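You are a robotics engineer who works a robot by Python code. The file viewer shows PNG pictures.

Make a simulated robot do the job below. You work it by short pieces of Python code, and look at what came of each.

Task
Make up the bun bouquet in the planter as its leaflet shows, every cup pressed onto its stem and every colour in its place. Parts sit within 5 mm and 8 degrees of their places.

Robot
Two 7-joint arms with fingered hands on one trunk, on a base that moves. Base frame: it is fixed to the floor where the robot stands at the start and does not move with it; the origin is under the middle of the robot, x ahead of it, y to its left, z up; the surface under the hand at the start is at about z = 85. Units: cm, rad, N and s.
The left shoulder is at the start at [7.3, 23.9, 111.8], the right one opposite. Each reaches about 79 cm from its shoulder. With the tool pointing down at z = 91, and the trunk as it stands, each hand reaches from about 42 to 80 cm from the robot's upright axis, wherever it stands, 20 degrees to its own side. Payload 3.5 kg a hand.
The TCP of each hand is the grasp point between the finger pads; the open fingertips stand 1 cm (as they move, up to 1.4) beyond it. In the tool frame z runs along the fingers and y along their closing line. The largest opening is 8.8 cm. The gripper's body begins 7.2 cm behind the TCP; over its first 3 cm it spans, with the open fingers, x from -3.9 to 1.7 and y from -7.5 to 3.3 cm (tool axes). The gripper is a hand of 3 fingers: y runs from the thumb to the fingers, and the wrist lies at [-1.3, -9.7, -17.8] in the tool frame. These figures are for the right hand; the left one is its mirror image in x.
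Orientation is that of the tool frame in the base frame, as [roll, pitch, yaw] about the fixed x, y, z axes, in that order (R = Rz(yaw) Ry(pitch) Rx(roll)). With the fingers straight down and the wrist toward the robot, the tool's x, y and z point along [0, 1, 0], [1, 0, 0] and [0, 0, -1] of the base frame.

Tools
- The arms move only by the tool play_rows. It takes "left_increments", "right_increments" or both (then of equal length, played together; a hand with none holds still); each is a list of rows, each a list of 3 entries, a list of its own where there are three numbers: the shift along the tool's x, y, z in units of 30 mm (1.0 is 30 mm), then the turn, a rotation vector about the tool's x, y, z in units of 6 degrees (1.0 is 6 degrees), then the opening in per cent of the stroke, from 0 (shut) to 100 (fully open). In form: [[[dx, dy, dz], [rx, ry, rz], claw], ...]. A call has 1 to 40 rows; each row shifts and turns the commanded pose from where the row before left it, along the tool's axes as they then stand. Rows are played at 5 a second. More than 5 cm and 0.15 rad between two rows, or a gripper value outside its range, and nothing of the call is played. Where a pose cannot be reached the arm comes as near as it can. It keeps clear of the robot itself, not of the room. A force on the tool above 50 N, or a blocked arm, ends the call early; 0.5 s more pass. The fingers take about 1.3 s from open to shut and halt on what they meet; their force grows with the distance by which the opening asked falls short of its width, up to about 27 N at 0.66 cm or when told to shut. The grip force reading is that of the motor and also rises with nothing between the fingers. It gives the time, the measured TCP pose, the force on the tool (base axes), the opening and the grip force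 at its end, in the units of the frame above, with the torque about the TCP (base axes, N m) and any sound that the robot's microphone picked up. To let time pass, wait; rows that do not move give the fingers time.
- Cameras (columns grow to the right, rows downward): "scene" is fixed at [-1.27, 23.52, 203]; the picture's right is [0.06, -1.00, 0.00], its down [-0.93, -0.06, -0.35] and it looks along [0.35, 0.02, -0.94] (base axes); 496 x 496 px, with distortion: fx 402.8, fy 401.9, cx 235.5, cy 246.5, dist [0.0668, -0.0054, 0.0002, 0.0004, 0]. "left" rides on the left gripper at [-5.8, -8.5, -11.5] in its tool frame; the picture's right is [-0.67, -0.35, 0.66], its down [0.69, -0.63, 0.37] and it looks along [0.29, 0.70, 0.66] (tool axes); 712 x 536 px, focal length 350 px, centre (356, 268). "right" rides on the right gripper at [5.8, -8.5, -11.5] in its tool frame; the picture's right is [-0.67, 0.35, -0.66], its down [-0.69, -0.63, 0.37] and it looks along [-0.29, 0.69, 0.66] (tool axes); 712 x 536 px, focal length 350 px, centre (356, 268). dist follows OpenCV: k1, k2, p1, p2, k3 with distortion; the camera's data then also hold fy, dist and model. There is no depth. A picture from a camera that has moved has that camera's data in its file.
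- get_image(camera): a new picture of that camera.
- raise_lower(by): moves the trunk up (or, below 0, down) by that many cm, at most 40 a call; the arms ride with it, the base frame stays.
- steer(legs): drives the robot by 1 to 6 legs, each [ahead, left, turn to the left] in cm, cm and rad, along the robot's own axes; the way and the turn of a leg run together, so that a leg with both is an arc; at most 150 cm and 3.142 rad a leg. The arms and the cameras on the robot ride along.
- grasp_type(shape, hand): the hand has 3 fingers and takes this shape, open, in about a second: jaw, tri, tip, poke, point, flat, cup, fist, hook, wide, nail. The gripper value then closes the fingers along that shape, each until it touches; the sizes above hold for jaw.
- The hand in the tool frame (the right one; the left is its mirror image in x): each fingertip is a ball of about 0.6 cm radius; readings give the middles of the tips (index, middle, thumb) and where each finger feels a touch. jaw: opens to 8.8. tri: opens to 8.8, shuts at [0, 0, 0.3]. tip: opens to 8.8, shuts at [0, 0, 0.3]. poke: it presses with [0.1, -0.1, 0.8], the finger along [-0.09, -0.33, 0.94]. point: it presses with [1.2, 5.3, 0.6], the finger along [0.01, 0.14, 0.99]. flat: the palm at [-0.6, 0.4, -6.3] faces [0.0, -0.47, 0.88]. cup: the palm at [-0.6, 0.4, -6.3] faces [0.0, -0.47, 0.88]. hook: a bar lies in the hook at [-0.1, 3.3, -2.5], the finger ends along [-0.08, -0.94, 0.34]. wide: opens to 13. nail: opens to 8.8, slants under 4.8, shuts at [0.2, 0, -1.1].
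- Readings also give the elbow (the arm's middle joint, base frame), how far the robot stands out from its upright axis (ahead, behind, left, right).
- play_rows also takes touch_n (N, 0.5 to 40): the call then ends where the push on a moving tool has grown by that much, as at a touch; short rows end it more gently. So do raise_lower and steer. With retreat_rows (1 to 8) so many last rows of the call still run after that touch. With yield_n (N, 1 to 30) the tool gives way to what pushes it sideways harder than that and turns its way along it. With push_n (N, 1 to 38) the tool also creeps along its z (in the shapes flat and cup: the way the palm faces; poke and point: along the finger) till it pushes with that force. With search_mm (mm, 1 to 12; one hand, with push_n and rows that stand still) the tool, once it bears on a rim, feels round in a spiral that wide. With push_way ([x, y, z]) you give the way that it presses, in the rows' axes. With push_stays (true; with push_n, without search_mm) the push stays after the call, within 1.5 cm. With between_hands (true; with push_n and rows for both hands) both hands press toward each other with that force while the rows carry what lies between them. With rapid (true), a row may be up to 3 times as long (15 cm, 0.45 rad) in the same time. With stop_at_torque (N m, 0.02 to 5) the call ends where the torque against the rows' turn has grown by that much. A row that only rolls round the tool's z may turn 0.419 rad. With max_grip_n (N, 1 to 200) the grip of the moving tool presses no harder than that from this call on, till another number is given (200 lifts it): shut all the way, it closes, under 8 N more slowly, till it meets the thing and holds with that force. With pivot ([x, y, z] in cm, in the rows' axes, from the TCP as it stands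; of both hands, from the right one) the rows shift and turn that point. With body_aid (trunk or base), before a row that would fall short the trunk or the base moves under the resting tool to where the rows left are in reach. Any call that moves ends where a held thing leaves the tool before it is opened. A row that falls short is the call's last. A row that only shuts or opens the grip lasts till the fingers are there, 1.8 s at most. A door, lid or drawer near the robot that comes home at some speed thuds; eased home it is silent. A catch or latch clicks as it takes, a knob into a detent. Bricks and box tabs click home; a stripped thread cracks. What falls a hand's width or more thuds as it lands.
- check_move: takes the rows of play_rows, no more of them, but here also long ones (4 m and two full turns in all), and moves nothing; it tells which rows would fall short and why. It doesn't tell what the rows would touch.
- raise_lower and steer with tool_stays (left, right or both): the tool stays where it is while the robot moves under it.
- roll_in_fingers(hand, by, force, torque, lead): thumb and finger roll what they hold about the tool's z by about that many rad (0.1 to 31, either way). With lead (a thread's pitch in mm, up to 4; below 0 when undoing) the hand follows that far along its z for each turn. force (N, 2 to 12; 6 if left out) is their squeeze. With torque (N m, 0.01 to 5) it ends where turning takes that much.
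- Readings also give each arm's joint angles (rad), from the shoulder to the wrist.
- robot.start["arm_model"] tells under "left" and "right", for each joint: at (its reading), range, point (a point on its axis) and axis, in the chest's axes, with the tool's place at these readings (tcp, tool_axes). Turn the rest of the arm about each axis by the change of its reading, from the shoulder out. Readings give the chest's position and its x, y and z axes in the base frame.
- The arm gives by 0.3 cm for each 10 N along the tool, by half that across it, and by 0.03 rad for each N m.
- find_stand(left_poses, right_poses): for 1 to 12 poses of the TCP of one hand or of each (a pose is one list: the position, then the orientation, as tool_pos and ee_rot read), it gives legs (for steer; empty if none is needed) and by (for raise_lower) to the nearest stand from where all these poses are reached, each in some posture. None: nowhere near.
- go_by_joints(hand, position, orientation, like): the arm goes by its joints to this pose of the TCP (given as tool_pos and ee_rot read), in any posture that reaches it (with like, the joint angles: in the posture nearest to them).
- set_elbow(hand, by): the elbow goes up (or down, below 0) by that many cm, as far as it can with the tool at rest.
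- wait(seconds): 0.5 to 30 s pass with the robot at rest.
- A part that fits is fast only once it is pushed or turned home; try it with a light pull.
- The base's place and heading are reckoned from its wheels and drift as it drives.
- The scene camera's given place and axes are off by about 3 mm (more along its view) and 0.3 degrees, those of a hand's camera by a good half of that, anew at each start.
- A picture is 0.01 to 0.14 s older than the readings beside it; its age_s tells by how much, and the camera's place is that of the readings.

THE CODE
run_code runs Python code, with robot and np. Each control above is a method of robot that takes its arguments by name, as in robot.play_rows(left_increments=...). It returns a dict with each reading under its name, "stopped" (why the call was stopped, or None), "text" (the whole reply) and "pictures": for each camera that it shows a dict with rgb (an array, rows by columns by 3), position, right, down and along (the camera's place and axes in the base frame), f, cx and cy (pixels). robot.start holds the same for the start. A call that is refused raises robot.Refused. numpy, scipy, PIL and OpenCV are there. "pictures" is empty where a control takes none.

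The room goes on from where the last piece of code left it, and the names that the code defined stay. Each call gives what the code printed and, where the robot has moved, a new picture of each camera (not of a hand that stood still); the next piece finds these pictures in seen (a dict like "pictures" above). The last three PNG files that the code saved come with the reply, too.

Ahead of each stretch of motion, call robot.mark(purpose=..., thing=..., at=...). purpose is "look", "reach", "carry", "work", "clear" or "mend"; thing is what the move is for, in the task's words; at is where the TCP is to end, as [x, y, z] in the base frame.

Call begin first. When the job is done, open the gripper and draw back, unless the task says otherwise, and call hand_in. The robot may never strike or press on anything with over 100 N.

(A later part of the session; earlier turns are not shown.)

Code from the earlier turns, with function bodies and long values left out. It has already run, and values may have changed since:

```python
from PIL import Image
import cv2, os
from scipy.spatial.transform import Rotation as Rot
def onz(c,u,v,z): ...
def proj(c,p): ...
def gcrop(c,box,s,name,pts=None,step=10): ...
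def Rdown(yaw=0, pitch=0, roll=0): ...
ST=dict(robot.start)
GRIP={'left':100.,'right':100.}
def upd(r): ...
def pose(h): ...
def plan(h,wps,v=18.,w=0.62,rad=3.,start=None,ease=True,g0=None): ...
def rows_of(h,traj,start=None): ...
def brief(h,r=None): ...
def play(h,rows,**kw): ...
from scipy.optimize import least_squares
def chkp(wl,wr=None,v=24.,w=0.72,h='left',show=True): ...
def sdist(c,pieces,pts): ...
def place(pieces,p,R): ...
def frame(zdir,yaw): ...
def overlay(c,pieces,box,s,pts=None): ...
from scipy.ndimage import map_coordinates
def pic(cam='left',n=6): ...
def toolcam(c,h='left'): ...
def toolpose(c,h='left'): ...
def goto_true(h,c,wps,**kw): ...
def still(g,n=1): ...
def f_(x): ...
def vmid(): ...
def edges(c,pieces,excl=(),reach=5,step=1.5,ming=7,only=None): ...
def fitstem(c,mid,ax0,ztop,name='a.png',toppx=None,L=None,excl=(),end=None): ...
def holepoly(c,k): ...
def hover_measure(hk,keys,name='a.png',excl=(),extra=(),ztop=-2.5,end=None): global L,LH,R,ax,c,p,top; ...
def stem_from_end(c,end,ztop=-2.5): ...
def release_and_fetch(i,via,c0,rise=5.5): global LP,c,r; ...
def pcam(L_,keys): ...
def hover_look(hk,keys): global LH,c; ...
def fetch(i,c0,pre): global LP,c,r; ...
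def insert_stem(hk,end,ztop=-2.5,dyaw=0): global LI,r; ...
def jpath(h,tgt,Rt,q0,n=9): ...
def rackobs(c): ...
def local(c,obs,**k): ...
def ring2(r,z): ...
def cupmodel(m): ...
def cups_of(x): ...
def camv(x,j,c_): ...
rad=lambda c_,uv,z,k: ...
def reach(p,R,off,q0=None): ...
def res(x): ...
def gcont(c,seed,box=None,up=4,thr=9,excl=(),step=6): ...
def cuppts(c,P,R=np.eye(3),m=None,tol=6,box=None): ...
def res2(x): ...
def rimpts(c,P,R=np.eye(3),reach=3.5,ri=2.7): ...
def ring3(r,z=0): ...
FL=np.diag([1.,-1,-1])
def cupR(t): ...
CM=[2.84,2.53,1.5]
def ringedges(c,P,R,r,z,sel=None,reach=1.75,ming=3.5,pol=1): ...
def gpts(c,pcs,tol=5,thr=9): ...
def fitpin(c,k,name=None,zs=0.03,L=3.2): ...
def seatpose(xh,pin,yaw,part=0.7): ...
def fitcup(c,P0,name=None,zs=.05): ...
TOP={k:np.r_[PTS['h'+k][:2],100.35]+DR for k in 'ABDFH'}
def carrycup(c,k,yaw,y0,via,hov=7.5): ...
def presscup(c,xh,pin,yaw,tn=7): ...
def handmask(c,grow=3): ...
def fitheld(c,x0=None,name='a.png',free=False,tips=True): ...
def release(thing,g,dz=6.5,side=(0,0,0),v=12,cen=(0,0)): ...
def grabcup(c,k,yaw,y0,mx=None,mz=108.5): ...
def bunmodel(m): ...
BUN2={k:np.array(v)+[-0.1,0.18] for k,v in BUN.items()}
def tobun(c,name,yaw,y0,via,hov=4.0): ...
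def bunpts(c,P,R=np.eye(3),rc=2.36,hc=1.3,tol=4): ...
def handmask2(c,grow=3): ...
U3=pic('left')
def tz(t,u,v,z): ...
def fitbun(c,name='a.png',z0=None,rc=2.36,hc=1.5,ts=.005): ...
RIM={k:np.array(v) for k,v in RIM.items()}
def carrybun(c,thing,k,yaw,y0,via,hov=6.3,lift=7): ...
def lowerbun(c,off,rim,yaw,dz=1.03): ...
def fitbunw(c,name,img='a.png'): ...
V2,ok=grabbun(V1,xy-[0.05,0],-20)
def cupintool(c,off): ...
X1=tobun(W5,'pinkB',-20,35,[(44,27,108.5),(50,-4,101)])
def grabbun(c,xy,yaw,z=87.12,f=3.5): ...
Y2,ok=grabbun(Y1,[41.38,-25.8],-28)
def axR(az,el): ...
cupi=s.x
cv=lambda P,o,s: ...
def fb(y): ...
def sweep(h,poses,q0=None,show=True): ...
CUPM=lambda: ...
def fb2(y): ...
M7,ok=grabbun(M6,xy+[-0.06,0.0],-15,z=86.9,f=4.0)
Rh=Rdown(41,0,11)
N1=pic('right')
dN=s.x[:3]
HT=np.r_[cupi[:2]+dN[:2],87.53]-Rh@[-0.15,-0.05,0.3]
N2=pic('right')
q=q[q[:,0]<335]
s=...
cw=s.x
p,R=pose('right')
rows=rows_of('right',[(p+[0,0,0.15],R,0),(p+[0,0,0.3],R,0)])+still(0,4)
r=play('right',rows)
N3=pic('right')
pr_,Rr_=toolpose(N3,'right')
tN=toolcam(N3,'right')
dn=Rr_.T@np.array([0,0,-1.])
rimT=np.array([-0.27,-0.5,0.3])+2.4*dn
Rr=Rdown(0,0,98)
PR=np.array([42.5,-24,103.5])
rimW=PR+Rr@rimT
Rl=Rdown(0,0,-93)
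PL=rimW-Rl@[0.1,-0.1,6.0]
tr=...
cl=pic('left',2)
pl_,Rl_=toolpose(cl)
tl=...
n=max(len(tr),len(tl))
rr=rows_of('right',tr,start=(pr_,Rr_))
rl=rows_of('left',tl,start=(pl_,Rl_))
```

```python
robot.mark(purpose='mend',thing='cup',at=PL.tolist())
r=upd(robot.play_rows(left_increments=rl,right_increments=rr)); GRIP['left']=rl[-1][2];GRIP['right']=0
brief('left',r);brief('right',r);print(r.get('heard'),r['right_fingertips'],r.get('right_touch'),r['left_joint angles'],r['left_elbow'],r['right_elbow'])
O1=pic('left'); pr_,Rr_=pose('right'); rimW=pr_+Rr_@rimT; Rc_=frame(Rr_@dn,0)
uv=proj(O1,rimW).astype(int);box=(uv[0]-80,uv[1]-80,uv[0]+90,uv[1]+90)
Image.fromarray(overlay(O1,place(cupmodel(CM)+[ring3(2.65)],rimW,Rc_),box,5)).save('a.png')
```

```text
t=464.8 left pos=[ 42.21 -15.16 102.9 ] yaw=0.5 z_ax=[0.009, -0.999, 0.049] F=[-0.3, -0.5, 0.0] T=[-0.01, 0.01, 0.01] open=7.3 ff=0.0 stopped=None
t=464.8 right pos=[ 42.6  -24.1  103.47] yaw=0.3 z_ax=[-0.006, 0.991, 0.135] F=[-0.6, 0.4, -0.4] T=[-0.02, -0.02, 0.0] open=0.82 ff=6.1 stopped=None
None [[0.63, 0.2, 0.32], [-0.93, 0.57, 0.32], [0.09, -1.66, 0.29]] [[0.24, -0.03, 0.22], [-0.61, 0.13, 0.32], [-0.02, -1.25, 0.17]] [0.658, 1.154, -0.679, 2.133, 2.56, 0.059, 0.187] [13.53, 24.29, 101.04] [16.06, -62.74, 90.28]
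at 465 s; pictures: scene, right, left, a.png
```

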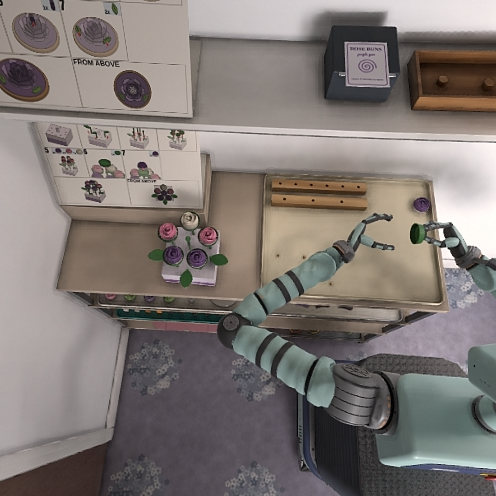

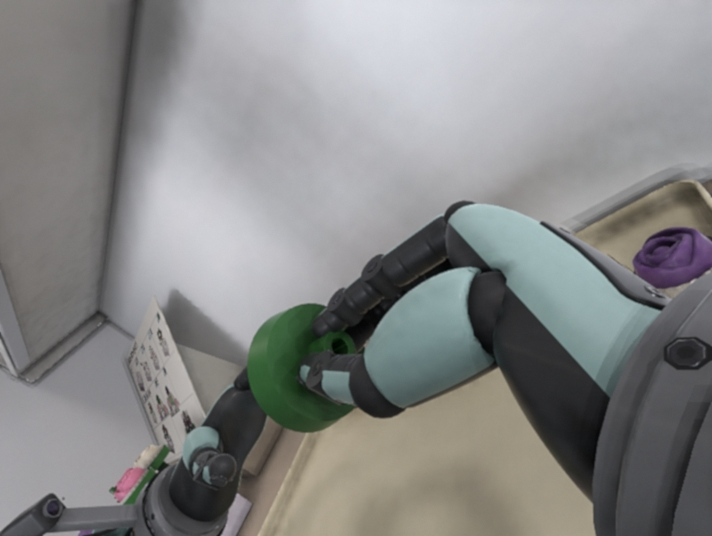

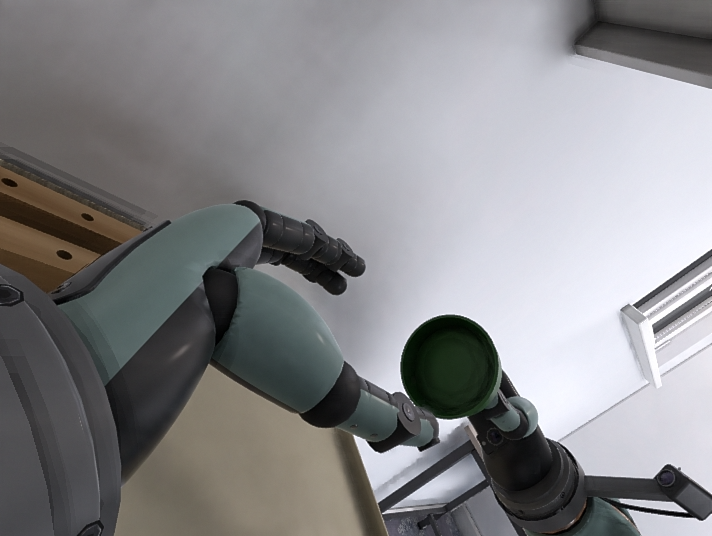

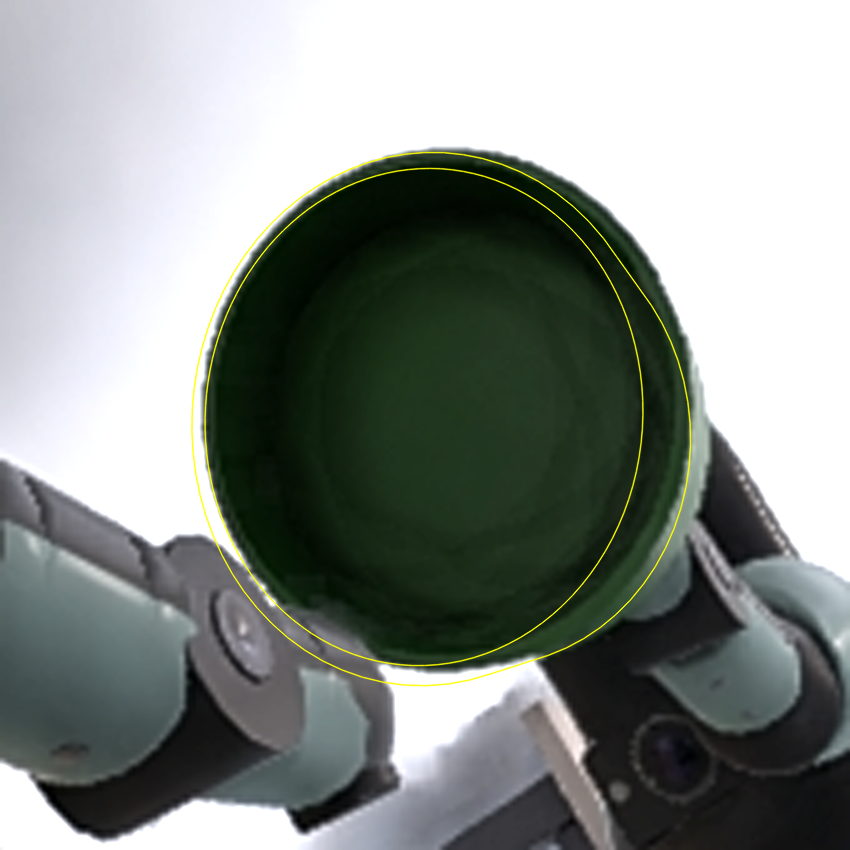

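```python
O1r=pic('right'); pr_,Rr_=toolpose(O1r,'right')
def lumpts(c,pcs,reach=5,ming=25,mask=None):
    Y=cv2.GaussianBlur(c['rgb'].astype(np.float32)@np.float32([.3,.59,.11]),(0,0),.5); uv=proj(c,np.concatenate(pcs)); h=uv[cv2.convexHull(uv.astype(np.float32),returnPoints=False)[:,0]]; cen=h.mean(0)
    hh=np.r_[h,h[:1]]; sl=np.r_[0,np.cumsum(np.linalg.norm(np.diff(hh,axis=0),axis=1))]; at=lambda s:np.c_[np.interp(s%sl[-1],sl,hh[:,0]),np.interp(s%sl[-1],sl,hh[:,1])]
    ss=np.arange(0,sl[-1],3); Q=at(ss);T=at(ss+1.5)-at(ss-1.5);N=np.c_[T[:,1],-T[:,0]];N/=np.linalg.norm(N,axis=1)[:,None];N*=np.sign(((Q-cen)*N).sum(1))[:,None]; ts=np.arange(-reach,reach+.01,.125);out=[]
    for q,n in zip(Q,N):
        if mask is not None and not mask(q): continue
        pr=map_coordinates(Y,[q[1]+ts*n[1],q[0]+ts*n[0]],order=1); g=pr[8:]-pr[:-8]; i=g.argmax()
        if g[i]>ming and 0<i<len(g)-1: out.append(q+n*ts[4+i])
    return np.array(out)
Ra=lambda y:frame(Rot.from_rotvec([y[3],0,y[4]]).apply([0,1.,0]),0)
y=np.r_[pr_+Rr_@[-0.3,-0.45,2.6],0.08,0,0,0,0]
mL=lambda q:not(q[1]>box[1]+112 and q[0]<box[0]+82) and not(q[0]>box[0]+103 and q[1]>box[1]+80)
mR=lambda q:q[0]<318 and q[1]<372 or (q[1]>418 and q[0]<335)
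for it in range(4):
    P,R=y[:3],Ra(y); a=lumpts(O1,place(cupmodel(CM),P,R),[8,5,3,3][it],40,mL); b=lumpts(O1r,place(cupmodel(CM),P+y[5:],R),[9,5,3,3][it],10,mR)
    e1=ringedges(O1,P,R,2.65,0,reach=[6,4,3,2][it],ming=2.5,sel=lambda q:q[0]>box[0]+100 and q[1]>box[1]+50)
    def f(y):
        P,R=y[:3],Ra(y); hubT=Rr_.T@(P+y[5:]+R@[0,0,-2.2]-pr_)
        return np.r_[sdist(O1,place(cupmodel(CM),P,R),a)/.4/np.sqrt(len(a)/30),sdist(O1r,place(cupmodel(CM),P+y[5:],R),b)/.6/np.sqrt(len(b)/20),sdist(O1,place([ring3(2.65)],P,R),e1)/.4/np.sqrt(max(1,len(e1)/12)),y[5:]/.12,(hubT[:2]-[-.27,-.47])/.1]
    s=least_squares(f,y,loss='soft_l1');y=s.x
P,R=y[:3],Ra(y);print('rim',P,'axis',R[:,2],'frame off',y[5:],s.cost,len(a),len(b),len(e1),'in right tool',Rr_.T@(P+y[5:]-pr_),Rr_.T@R[:,2])
Image.fromarray(overlay(O1,place(cupmodel(CM)+[ring3(2.65),ring3(2.42,-1.17)],P,R),box,5,np.r_[a,e1])).save('a.png')
Image.fromarray(overlay(O1r,place(CUPM(),P+y[5:],R),(230,280,400,450),5,b)).save('b.png')
```

```text
rim [ 42.15 -21.68 103.3 ] axis [-0.05  1.    0.05] frame off [-0.17  0.1   0.05] 60.79512111670206 71 54 24 in right tool [-0.47 -0.6   2.45] [-0.09 -0.05  1.  ]
at 465 s; pictures: a.png, b.png
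```

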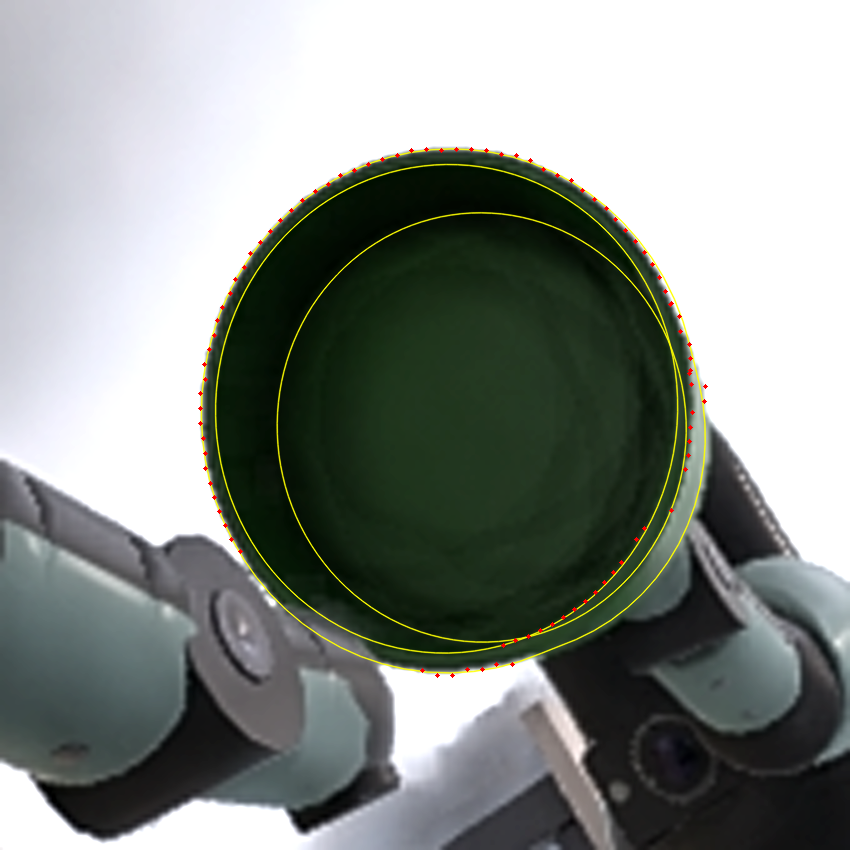

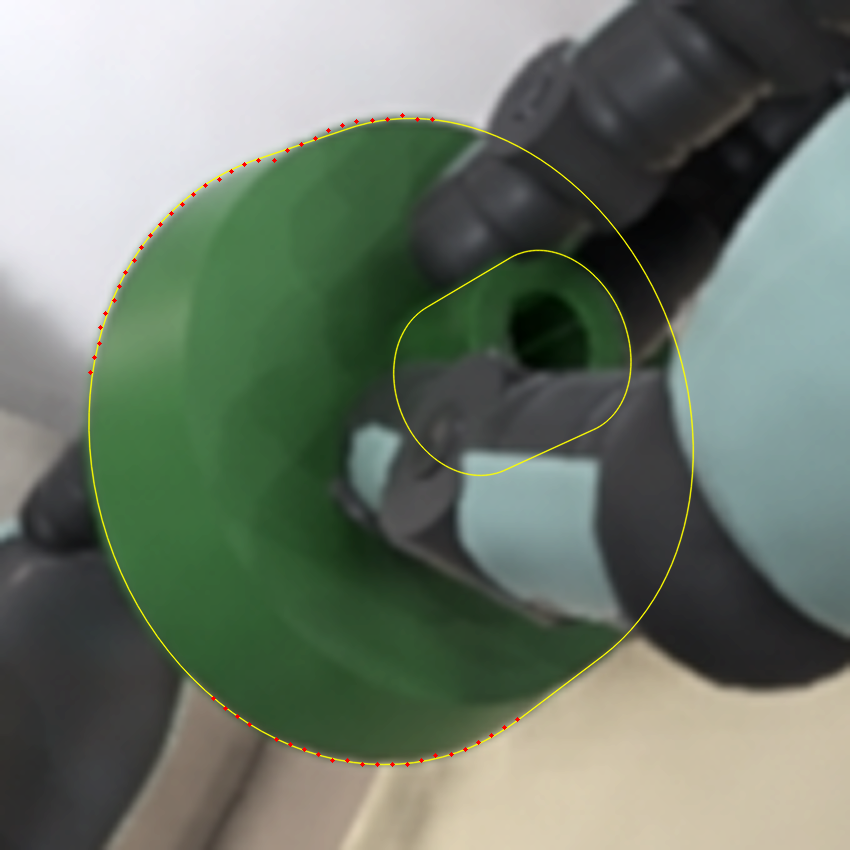

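```python
zt=-R[:,2]; yt=np.array([1.,0,0]); yt-=zt*(yt@zt); yt/=np.linalg.norm(yt); Rl=np.c_[np.cross(yt,zt),yt,zt]
PLg=P-Rl@[0.12,-0.08,-0.25]
robot.mark(purpose='mend',thing='cup',at=PLg.tolist())
r=goto_true('left',O1,[(PLg-2.5*zt,Rl,82),(PLg,Rl,78,4)],v=6,rad=1,extra=still(0,2),max_grip_n=12)
print(r['left_fingertips'],r.get('left_touch'),r.get('heard'),r['right_force'],r['right_finger_force'],r.get('right_touch'))
O2=pic('left'); xh=fitheld(O2)
```

```text
t=468.6 left pos=[ 42.24 -21.98 103.46] yaw=2.9 z_ax=[0.05, -0.997, -0.051] F=[3.6, -1.0, 0.0] T=[0.02, 0.01, 0.06] open=4.99 ff=11.9 stopped=None
[[-0.76, 2.61, 0.25], [0.72, 2.7, 0.25], [0.04, -3.41, 0.32]] [[-0.61, 2.3, 0.29], [0.69, 2.31, 0.19], [0.14, -3.15, -0.19]] None [-2.0, 1.3, 0.0] 6.0 [[0.3, -0.03, 0.22], [-0.7, 0.11, 0.27], [-0.09, -1.3, 0.34]]
rim centre [ 0.1  -0.34 -0.48] tilt [-1.97  0.39] hub [ 0.12 -0.24  2.51] cost 61.9 78 41 16
at 469 s; pictures: scene, left, a.png
```

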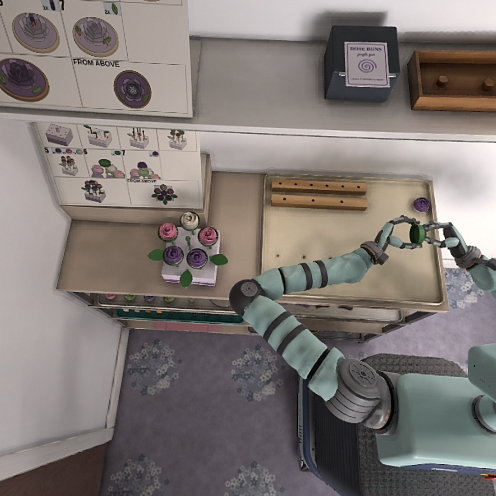

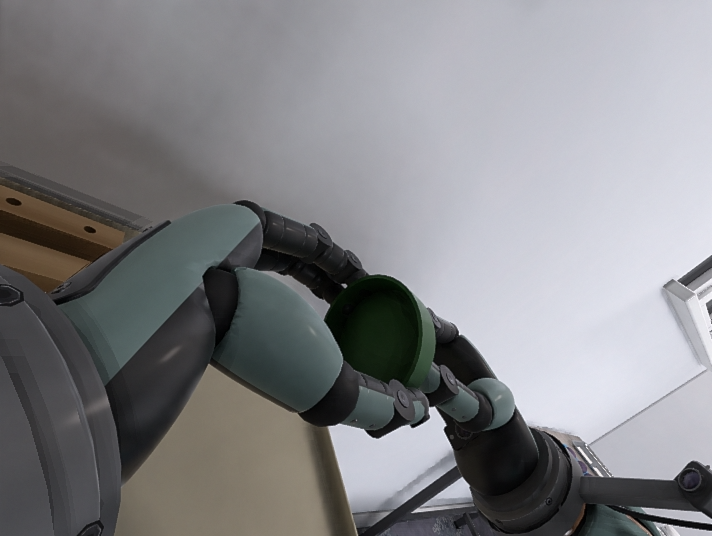

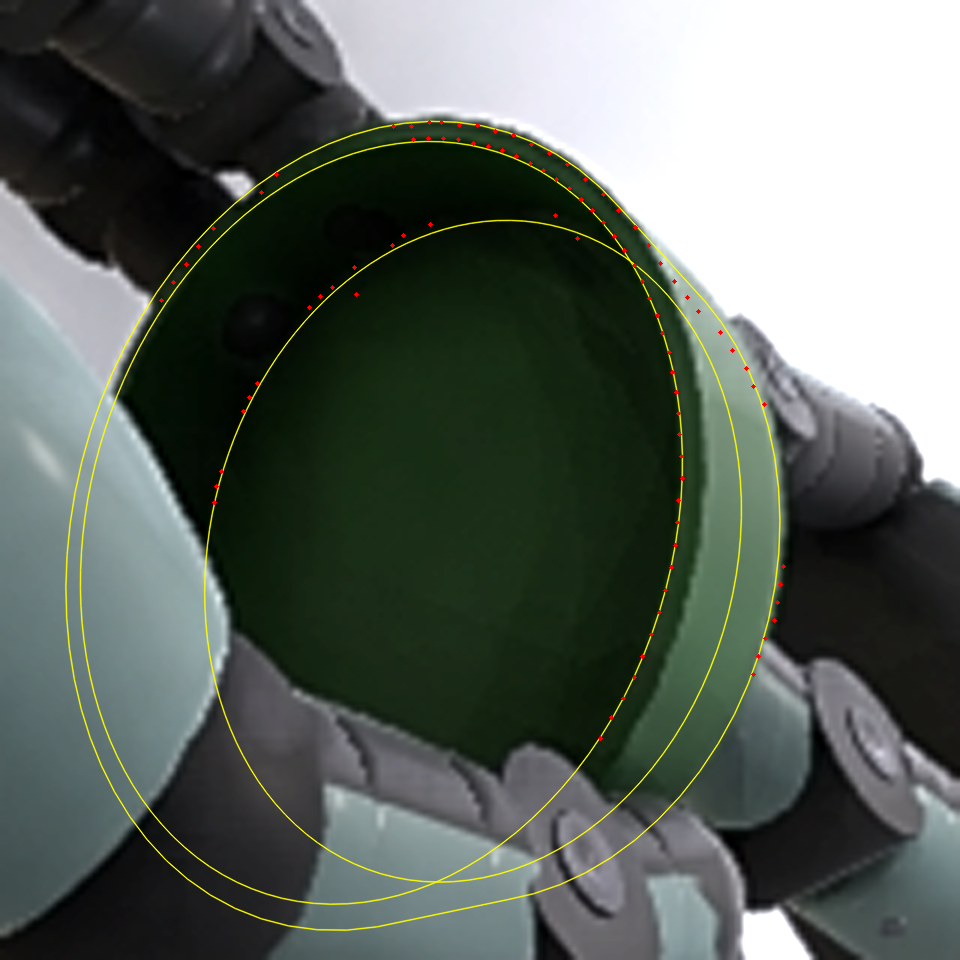

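```python
pr_,Rr_=pose('right')
robot.mark(purpose='clear',thing='cup',at=(pr_-3.5*Rr_[:,2]).tolist())
r=play('right',still(40)+rows_of('right',plan('right',[(pr_-3.5*Rr_[:,2],Rr_,45)],v=9,g0=40)))
print(r['left_fingertips'],r.get('left_touch'),r['left_finger_force'],r.get('heard'))
O3=pic('left'); xh=fitheld(O3,name=None)
pl_,Rl_=toolpose(O3); pr_,Rr_=pose('right')
tl=plan('left',[(np.array([42,-5,106.]),Rdown(4,0,-52),0),(np.array([39,20,112.]),Rdown(8,0,-8),0),(TOP['O']+[0,0,7.4],Rdown(10),0)],v=16,w=.55,rad=5,start=(pl_,Rl_))
tr=plan('right',[(np.array([40,-40,107.]),Rdown(0,0,70),60),(np.array([36,-55,111.]),Rdown(0,0,30),70)],v=14,w=.55,rad=4,start=(pr_,Rr_))
n=max(len(tr),len(tl)); rr=rows_of('right',tr,start=(pr_,Rr_)); rl=rows_of('left',tl,start=(pl_,Rl_))
for x_ in(rr,rl):
    while len(x_)<n: x_.append([[0,0,0],[0,0,0],x_[-1][2]])
ck=robot.check_move(left_increments=rl,right_increments=rr)['text'];print(ck,ST['left_joint angles'],ST['left_elbow'])
if 'fall short' not in ck and r['left_finger_force']>8:
    robot.mark(purpose='carry',thing='cup',at=(TOP['O']+[0,0,1.2]).tolist())
    r=upd(robot.play_rows(left_increments=rl,right_increments=rr)); GRIP['left']=0;GRIP['right']=70
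    brief('left',r);brief('right',r);print(r.get('heard'),r['left_fingertips'],r['left_joint angles'],r['left_elbow'],r['right_elbow'])
    if not r['stopped']:
        O4=pic('left'); xh=fitheld(O4); pin=fitpin(O4,'O','b.png')
```

```text
t=471.0 right pos=[ 42.69 -27.63 102.98] yaw=0.3 z_ax=[-0.006, 0.991, 0.135] F=[-0.2, 0.8, -0.4] T=[0.0, -0.02, 0.01] open=3.94 ff=0.2 stopped=None
[[-0.61, 2.58, 0.3], [0.7, 2.64, 0.28], [-0.01, -3.53, 0.36]] [[-0.61, 2.2, 0.31], [0.64, 2.17, 0.28], [0.08, -3.23, -0.17]] 12.0 None
rim centre [ 0.17 -0.36 -0.38] tilt [-1.97 -0.32] hub [ 0.16 -0.26  2.61] cost 44.4 71 40 17 
every row is in reach
left fingertips at the last pose, as now bent (base frame): [[40.0, 38.1, 111.5], [39.9, 39.5, 111.5], [34.0, 37.8, 111.4]]
right fingertips at the last pose, as now bent (base frame): [[38.5, -54.3, 110.9], [38.5, -55.5, 110.2], [33.4, -54.8, 110.7]] [1.124, 1.161, -1.161, 2.208, 2.573, 0.482, 0.052] [21.04, 21.53, 107.29]
t=476.5 left pos=[ 37.46  38.48 111.95] yaw=9.9 z_ax=[0.003, 0.003, -1.0] F=[0.3, 0.6, -0.2] T=[0.02, -0.02, 0.0] open=4.88 ff=11.8 stopped=None
t=476.5 right pos=[ 35.89 -54.71 110.95] yaw=-0.3 z_ax=[0.004, 0.505, -0.863] F=[0.2, -0.3, -0.7] T=[0.0, 0.0, -0.03] open=5.88 ff=0.1 stopped=None
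None [[-0.83, 2.41, 0.33], [0.78, 2.61, 0.16], [-0.01, -3.53, 0.36]] [2.47, 2.032, -2.063, 1.333, 2.169, -1.44, 0.318] [1.54, 27.78, 121.35] [-1.31, -73.66, 128.72]
rim centre [ 0.12 -0.42 -0.57] tilt [-1.96 -0.02] hub [ 0.12 -0.32  2.43] cost 18.6 85 40 19 
pin O [ 37.33  38.35 104.35] lean off [ 0.22 -0.24] n 67 cost 14.0
at 477 s; pictures: scene, right, left, a.png, b.png
```

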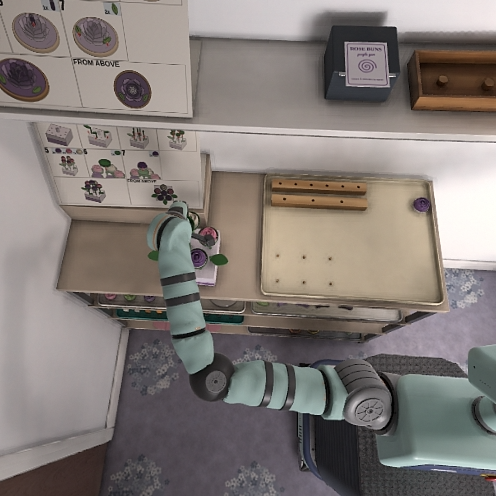

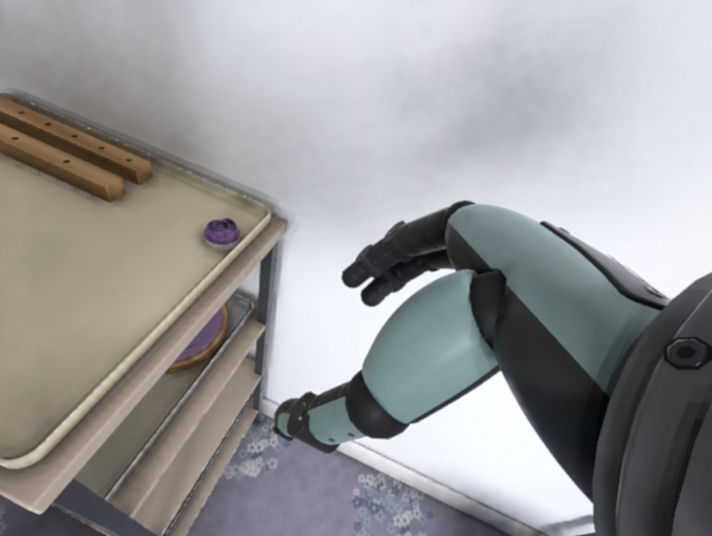

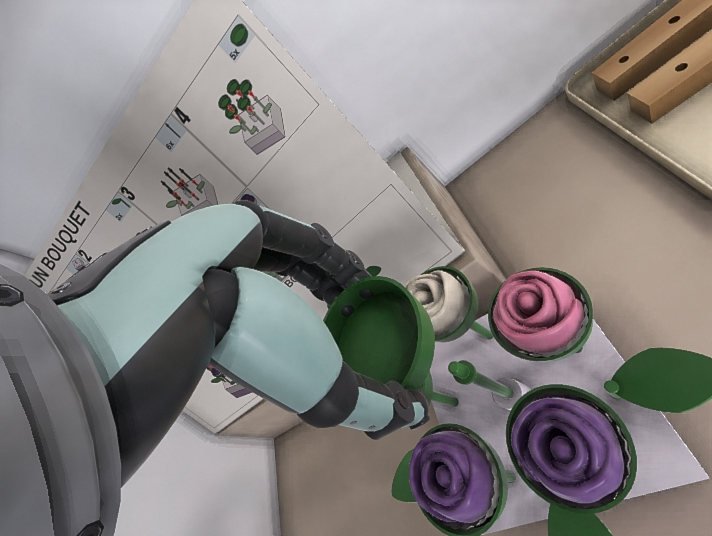

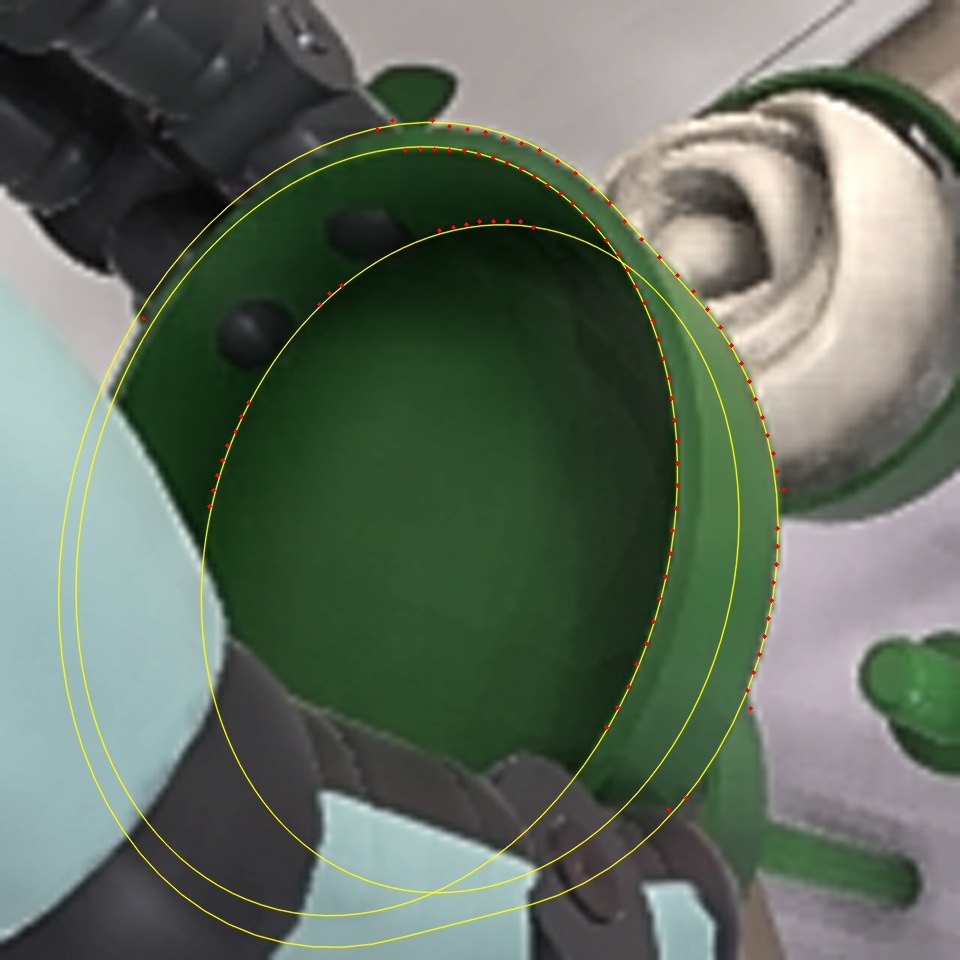

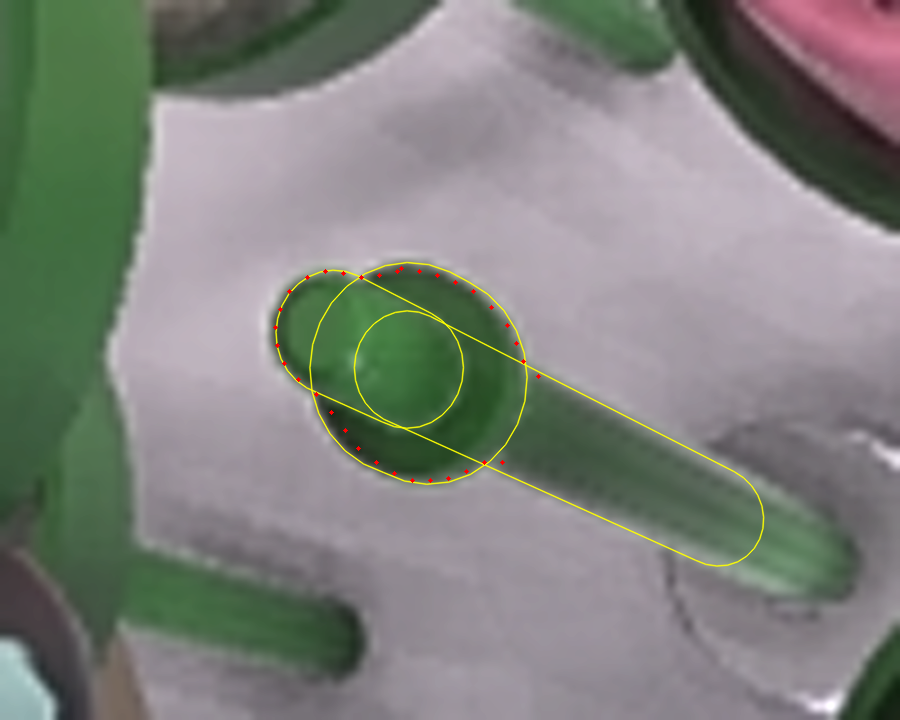

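```python
O5,snd,rim=presscup(O4,xh,pin,10,tn=7)
print(ST['left_fingertips'],ST['left_touch'])
```

```text
t=481.2 left pos=[ 37.6   38.1  105.35] yaw=10.2 z_ax=[-0.024, -0.005, -1.0] F=[1.1, 0.4, 2.2] T=[0.01, -0.04, -0.01] open=4.99 ff=11.9 stopped=stopped in row 21 (left hand): the force on the tool changed by as much as was asked; the commanded pose now lies on the row's line, as far along as the tool got
rim centre [ 0.17 -0.39 -0.6 ] tilt [-2.17  1.85] hub [ 0.27 -0.28  2.4 ] cost 33.0 92 39 20 
HEARD snap | from first contact [-0.02 -0.15 -1.49] rim world [ 37.3   38.25 105.89] [-0.01 -0.03  1.  ]
[[-0.73, 2.45, 0.34], [0.72, 2.54, 0.22], [-0.01, -3.53, 0.36]] [[-0.58, 2.13, 0.13], [0.7, 2.21, 0.15], [0.05, -3.19, -0.36]]
at 481 s; pictures: scene, left
```

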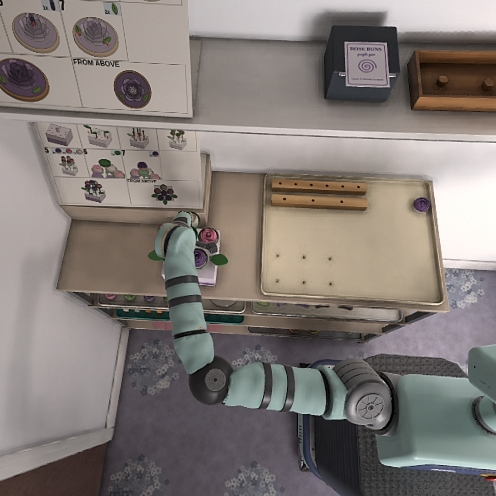

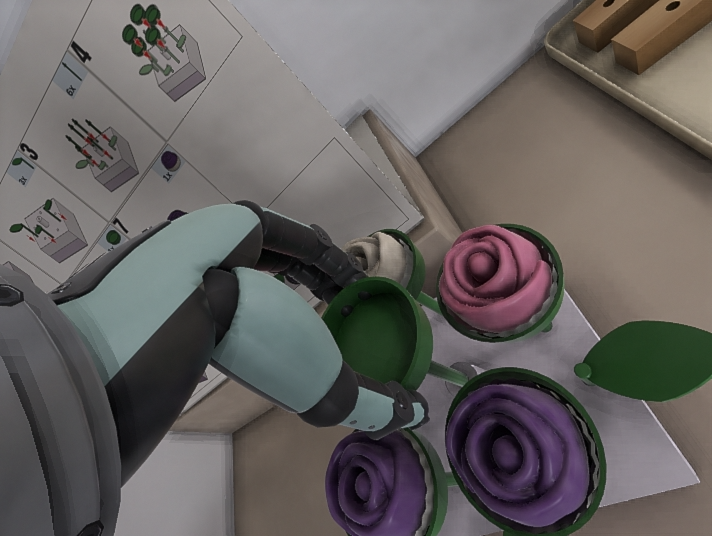

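```python
O6=release('cup',82,dz=6.0,side=(0.2,-1.0,0))
xo=fitcup(O6,np.array([37.3,38.3,105.93]),'b.png',zs=.1); RIM['O']=xo[:3]
print(ST['left_joint angles'])
ok=chkp([(np.array([41,24,111.]),Rdown(7),76),(np.array([52,-12,101.]),Rdown(2),76),(np.r_[BUN2['purpFar'],95],Rdown(0),76),(np.r_[BUN2['purpFar'],86.8],Rdown(0),76)])
t=toolcam(X1);print([onz(X1,u,v,87.2) for u,v in[(480,173),(560,190),(640,205)]],[onz(X1,u,v,85.2) for u,v in[(520,203),(600,218),(680,236)]])
gcrop(X1,(380,130,560,280),5,'a.png',pts=proj(X1,np.r_[BUN2['purpFar'],85.2]+ring2(2.3,0)[::3]))
```

```text
t=483.7 left pos=[ 37.83  37.19 111.15] yaw=10.1 z_ax=[-0.028, -0.007, -1.0] F=[0.2, -0.1, 0.1] T=[-0.01, 0.01, -0.03] open=7.15 ff=0.1 stopped=None
cup rim [ 37.31  38.26 105.89] tilt [1.16 0.87] n 131 84 cost 17.1
[2.375, 2.011, -2.007, 1.36, 2.183, -1.429, 0.354]
  n=18 ['every row is in reach']
[array([ 58.04, -34.96,  87.2 ]), array([ 53.4 , -34.88,  87.2 ]), array([ 50.16, -34.9 ,  87.2 ])] [array([ 56.08, -34.62,  85.2 ]), array([ 51.98, -34.84,  85.2 ]), array([ 48.92, -34.87,  85.2 ])]
at 484 s; pictures: scene, left, b.png, a.png
```

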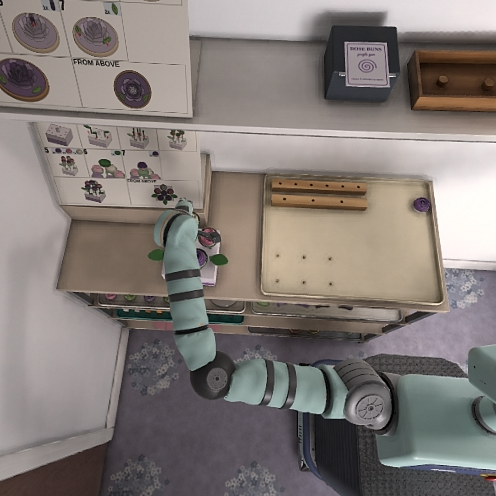

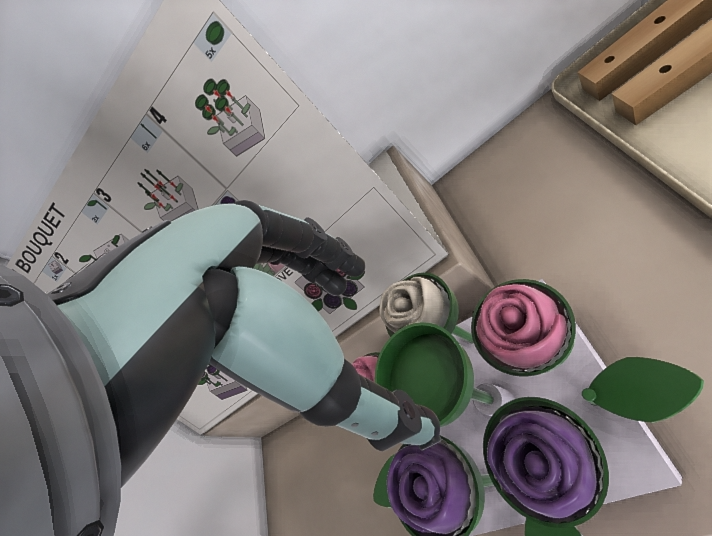

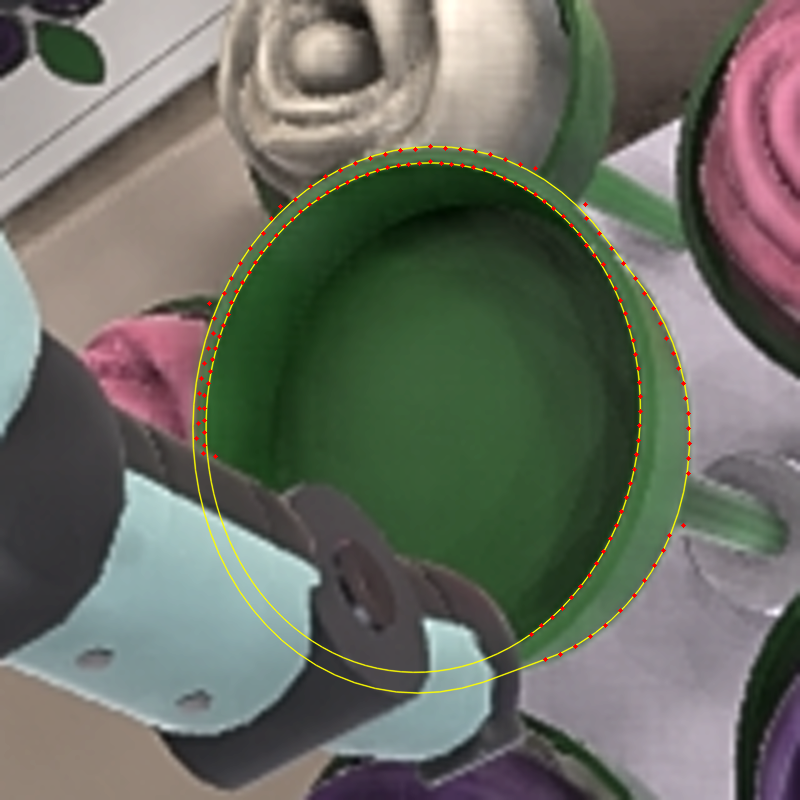

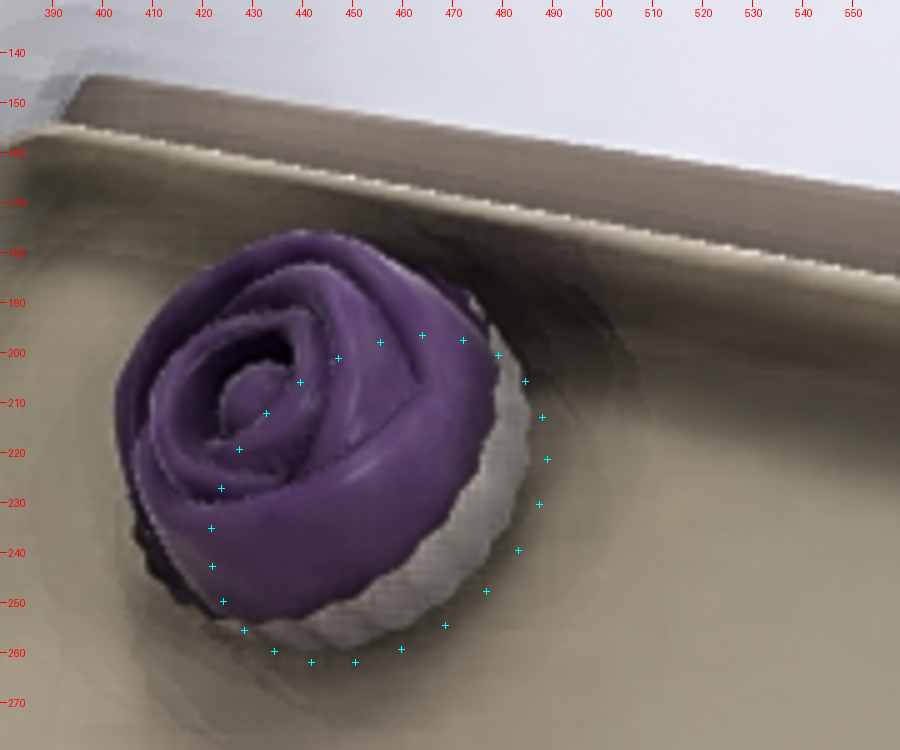

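```python
Z1=tobun(O6,'purpFar',-3,10,[(41,24,111),(52,-12,101)])
xy=fitbunw(Z1,'purpFar')
```

```text
t=489.2 left pos=[ 59.23 -32.    91.44] yaw=-2.9 z_ax=[-0.002, 0.001, -1.0] F=[0.3, 0.4, 0.6] T=[0.01, 0.01, 0.02] open=6.86 ff=0.0 stopped=None
[1.963, 0.209, -1.873, 0.867, 1.78, -1.044, 1.464] [30.37, -9.79, 117.57]
purpFar [ 59.28 -31.85] was [ 59.19 -31.92] 97
at 489 s; pictures: scene, left, a.png
```

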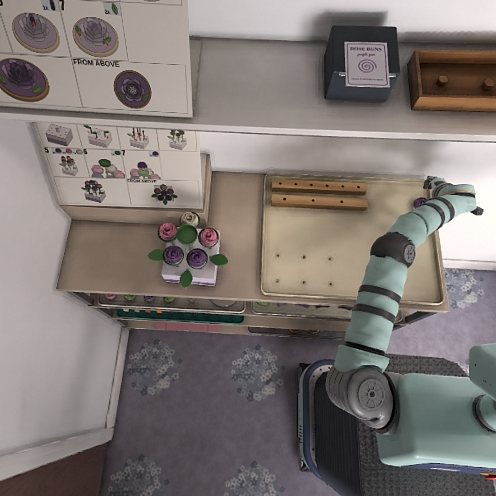

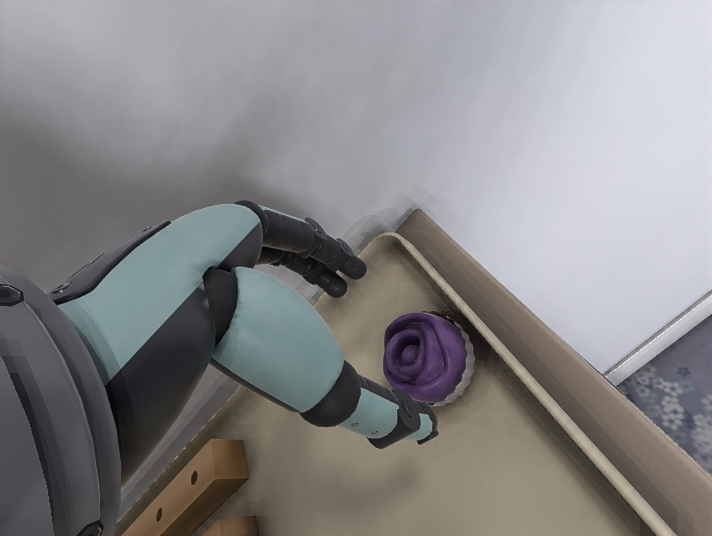

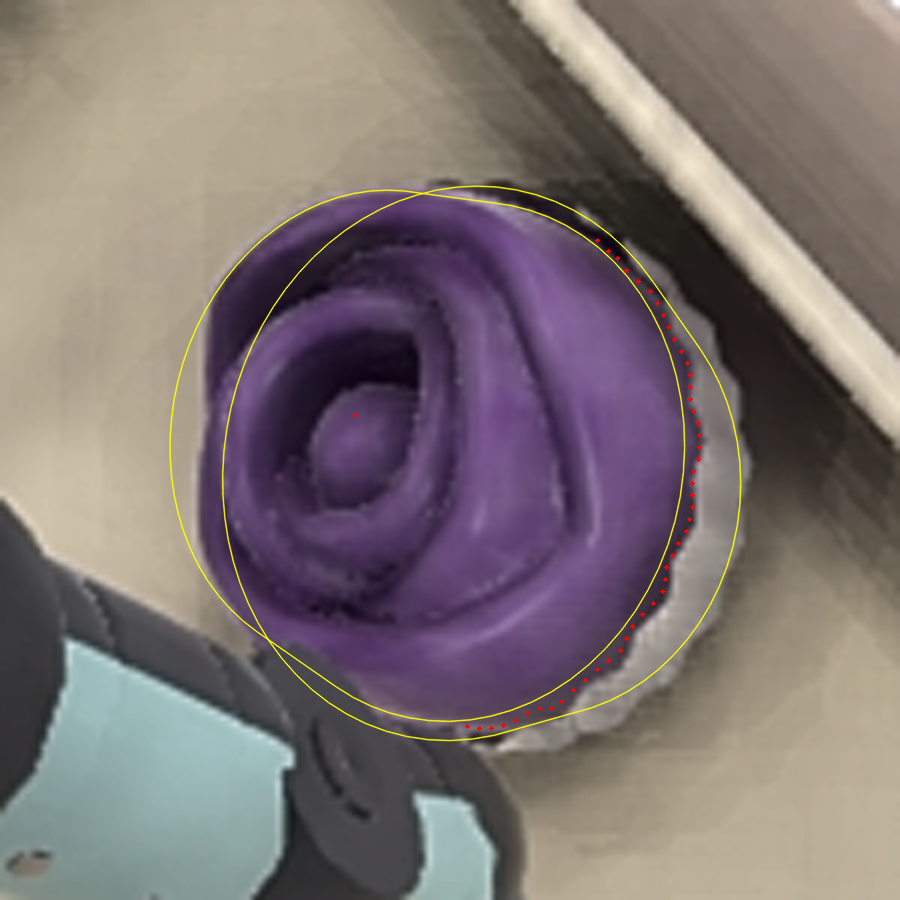

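```python
Z2,ok=grabbun(Z1,xy+[-0.08,0.0],-3,z=86.9,f=4.0)
z0=toolpose(Z2)[0][2]-85.2; xb=fitbun(Z2,z0=z0)
```

```text
t=492.5 left pos=[ 59.31 -31.87  87.1 ] yaw=-2.9 z_ax=[-0.002, 0.001, -1.0] F=[0.7, -0.4, -0.1] T=[-0.02, -0.01, 0.01] open=4.24 ff=4.0 stopped=None
[ 59.28 -31.84  87.09] [[-0.73, 2.53, 0.31], [0.72, 2.44, 0.3], [-0.02, -3.03, 0.2]] [[-0.67, 1.99, 0.29], [0.66, 2.04, 0.28], [0.03, -2.81, 0.17]]
sound grip True
bun base in tool [-0.03 -0.22  1.89] tilt [0.01 0.06] 89 cost 5.3
at 493 s; pictures: scene, left, a.png
```

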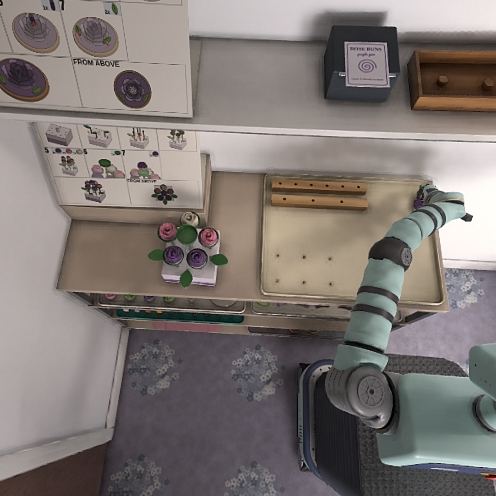

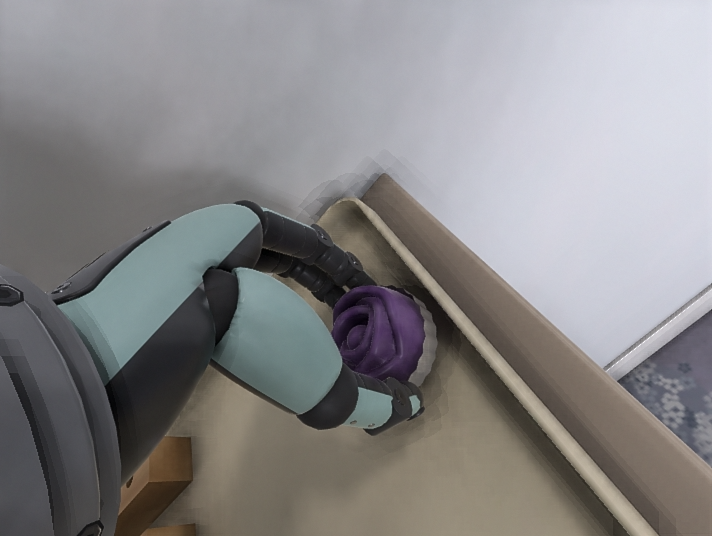

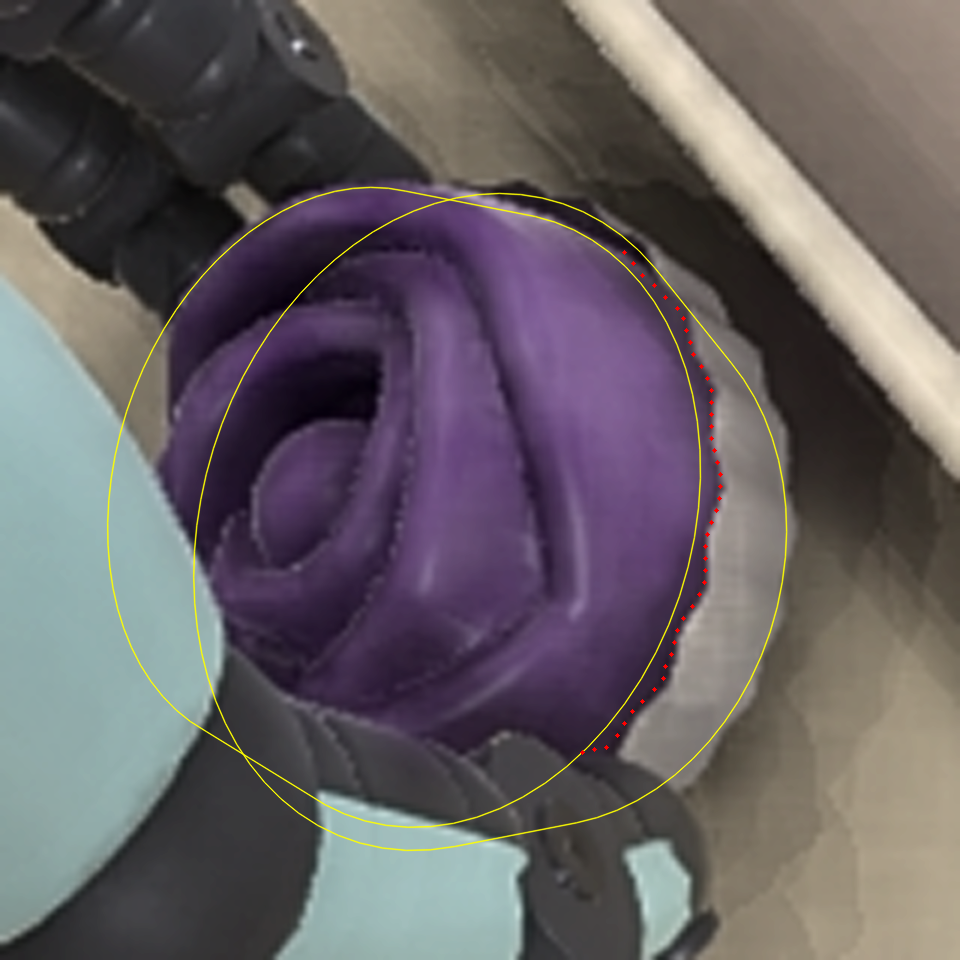

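```python
G_={'purpL ok':(U3,[[-0.66,2.48,0.35],[0.64,2.48,0.29],[-0.01,-3.06,0.32]]),'purpR slipped':(Y2,[[-0.73,2.8,0.27],[0.7,2.79,0.37],[-0.01,-2.81,0.37]]),'purpR ok':(M7,[[-0.82,2.7,0.37],[0.64,2.82,0.2],[0.06,-2.81,0.33]]),'pinkA ok':(V2,[[-0.75,2.79,0.42],[0.7,2.66,0.29],[0,-2.92,0.28]]),'now':(Z2,ST['left_fingertips'])}
for k,(c,F) in G_.items():
    t=toolcam(c);F=np.array(F);yc=((F[0,1]+F[1,1])/2+F[2,1])/2+.05; zr=toolpose(c)[0][2]-85.2; x=np.array([0,zr])
    for tol in(7,4,2.5):
        q=bunpts(t,np.array([x[0],yc,x[1]]),FL,rc=2.36,hc=1.5,tol=tol)
        x=least_squares(lambda y:sdist(t,place([ring3(2.36,1.5)],np.array([y[0],yc,y[1]]),FL),q)/.8,x,loss='soft_l1').x
    print(k,'reading %.2f picture %.2f x %.2f'%(zr,x[1],x[0]))
# height over the tray from the rack's end, seen now and in the last hover
print(ST['left_mean force'])
```

```text
purpL ok reading 1.87 picture 1.89 x 0.23
purpR slipped reading 2.06 picture 2.06 x 0.13
purpR ok reading 1.72 picture 1.72 x 0.17
pinkA ok reading 1.98 picture 1.96 x -0.16
now reading 1.89 picture 1.89 x -0.03
[-0.17, 0.0, 0.16]
at 493 s; pictures: none, as the robot has not moved
```

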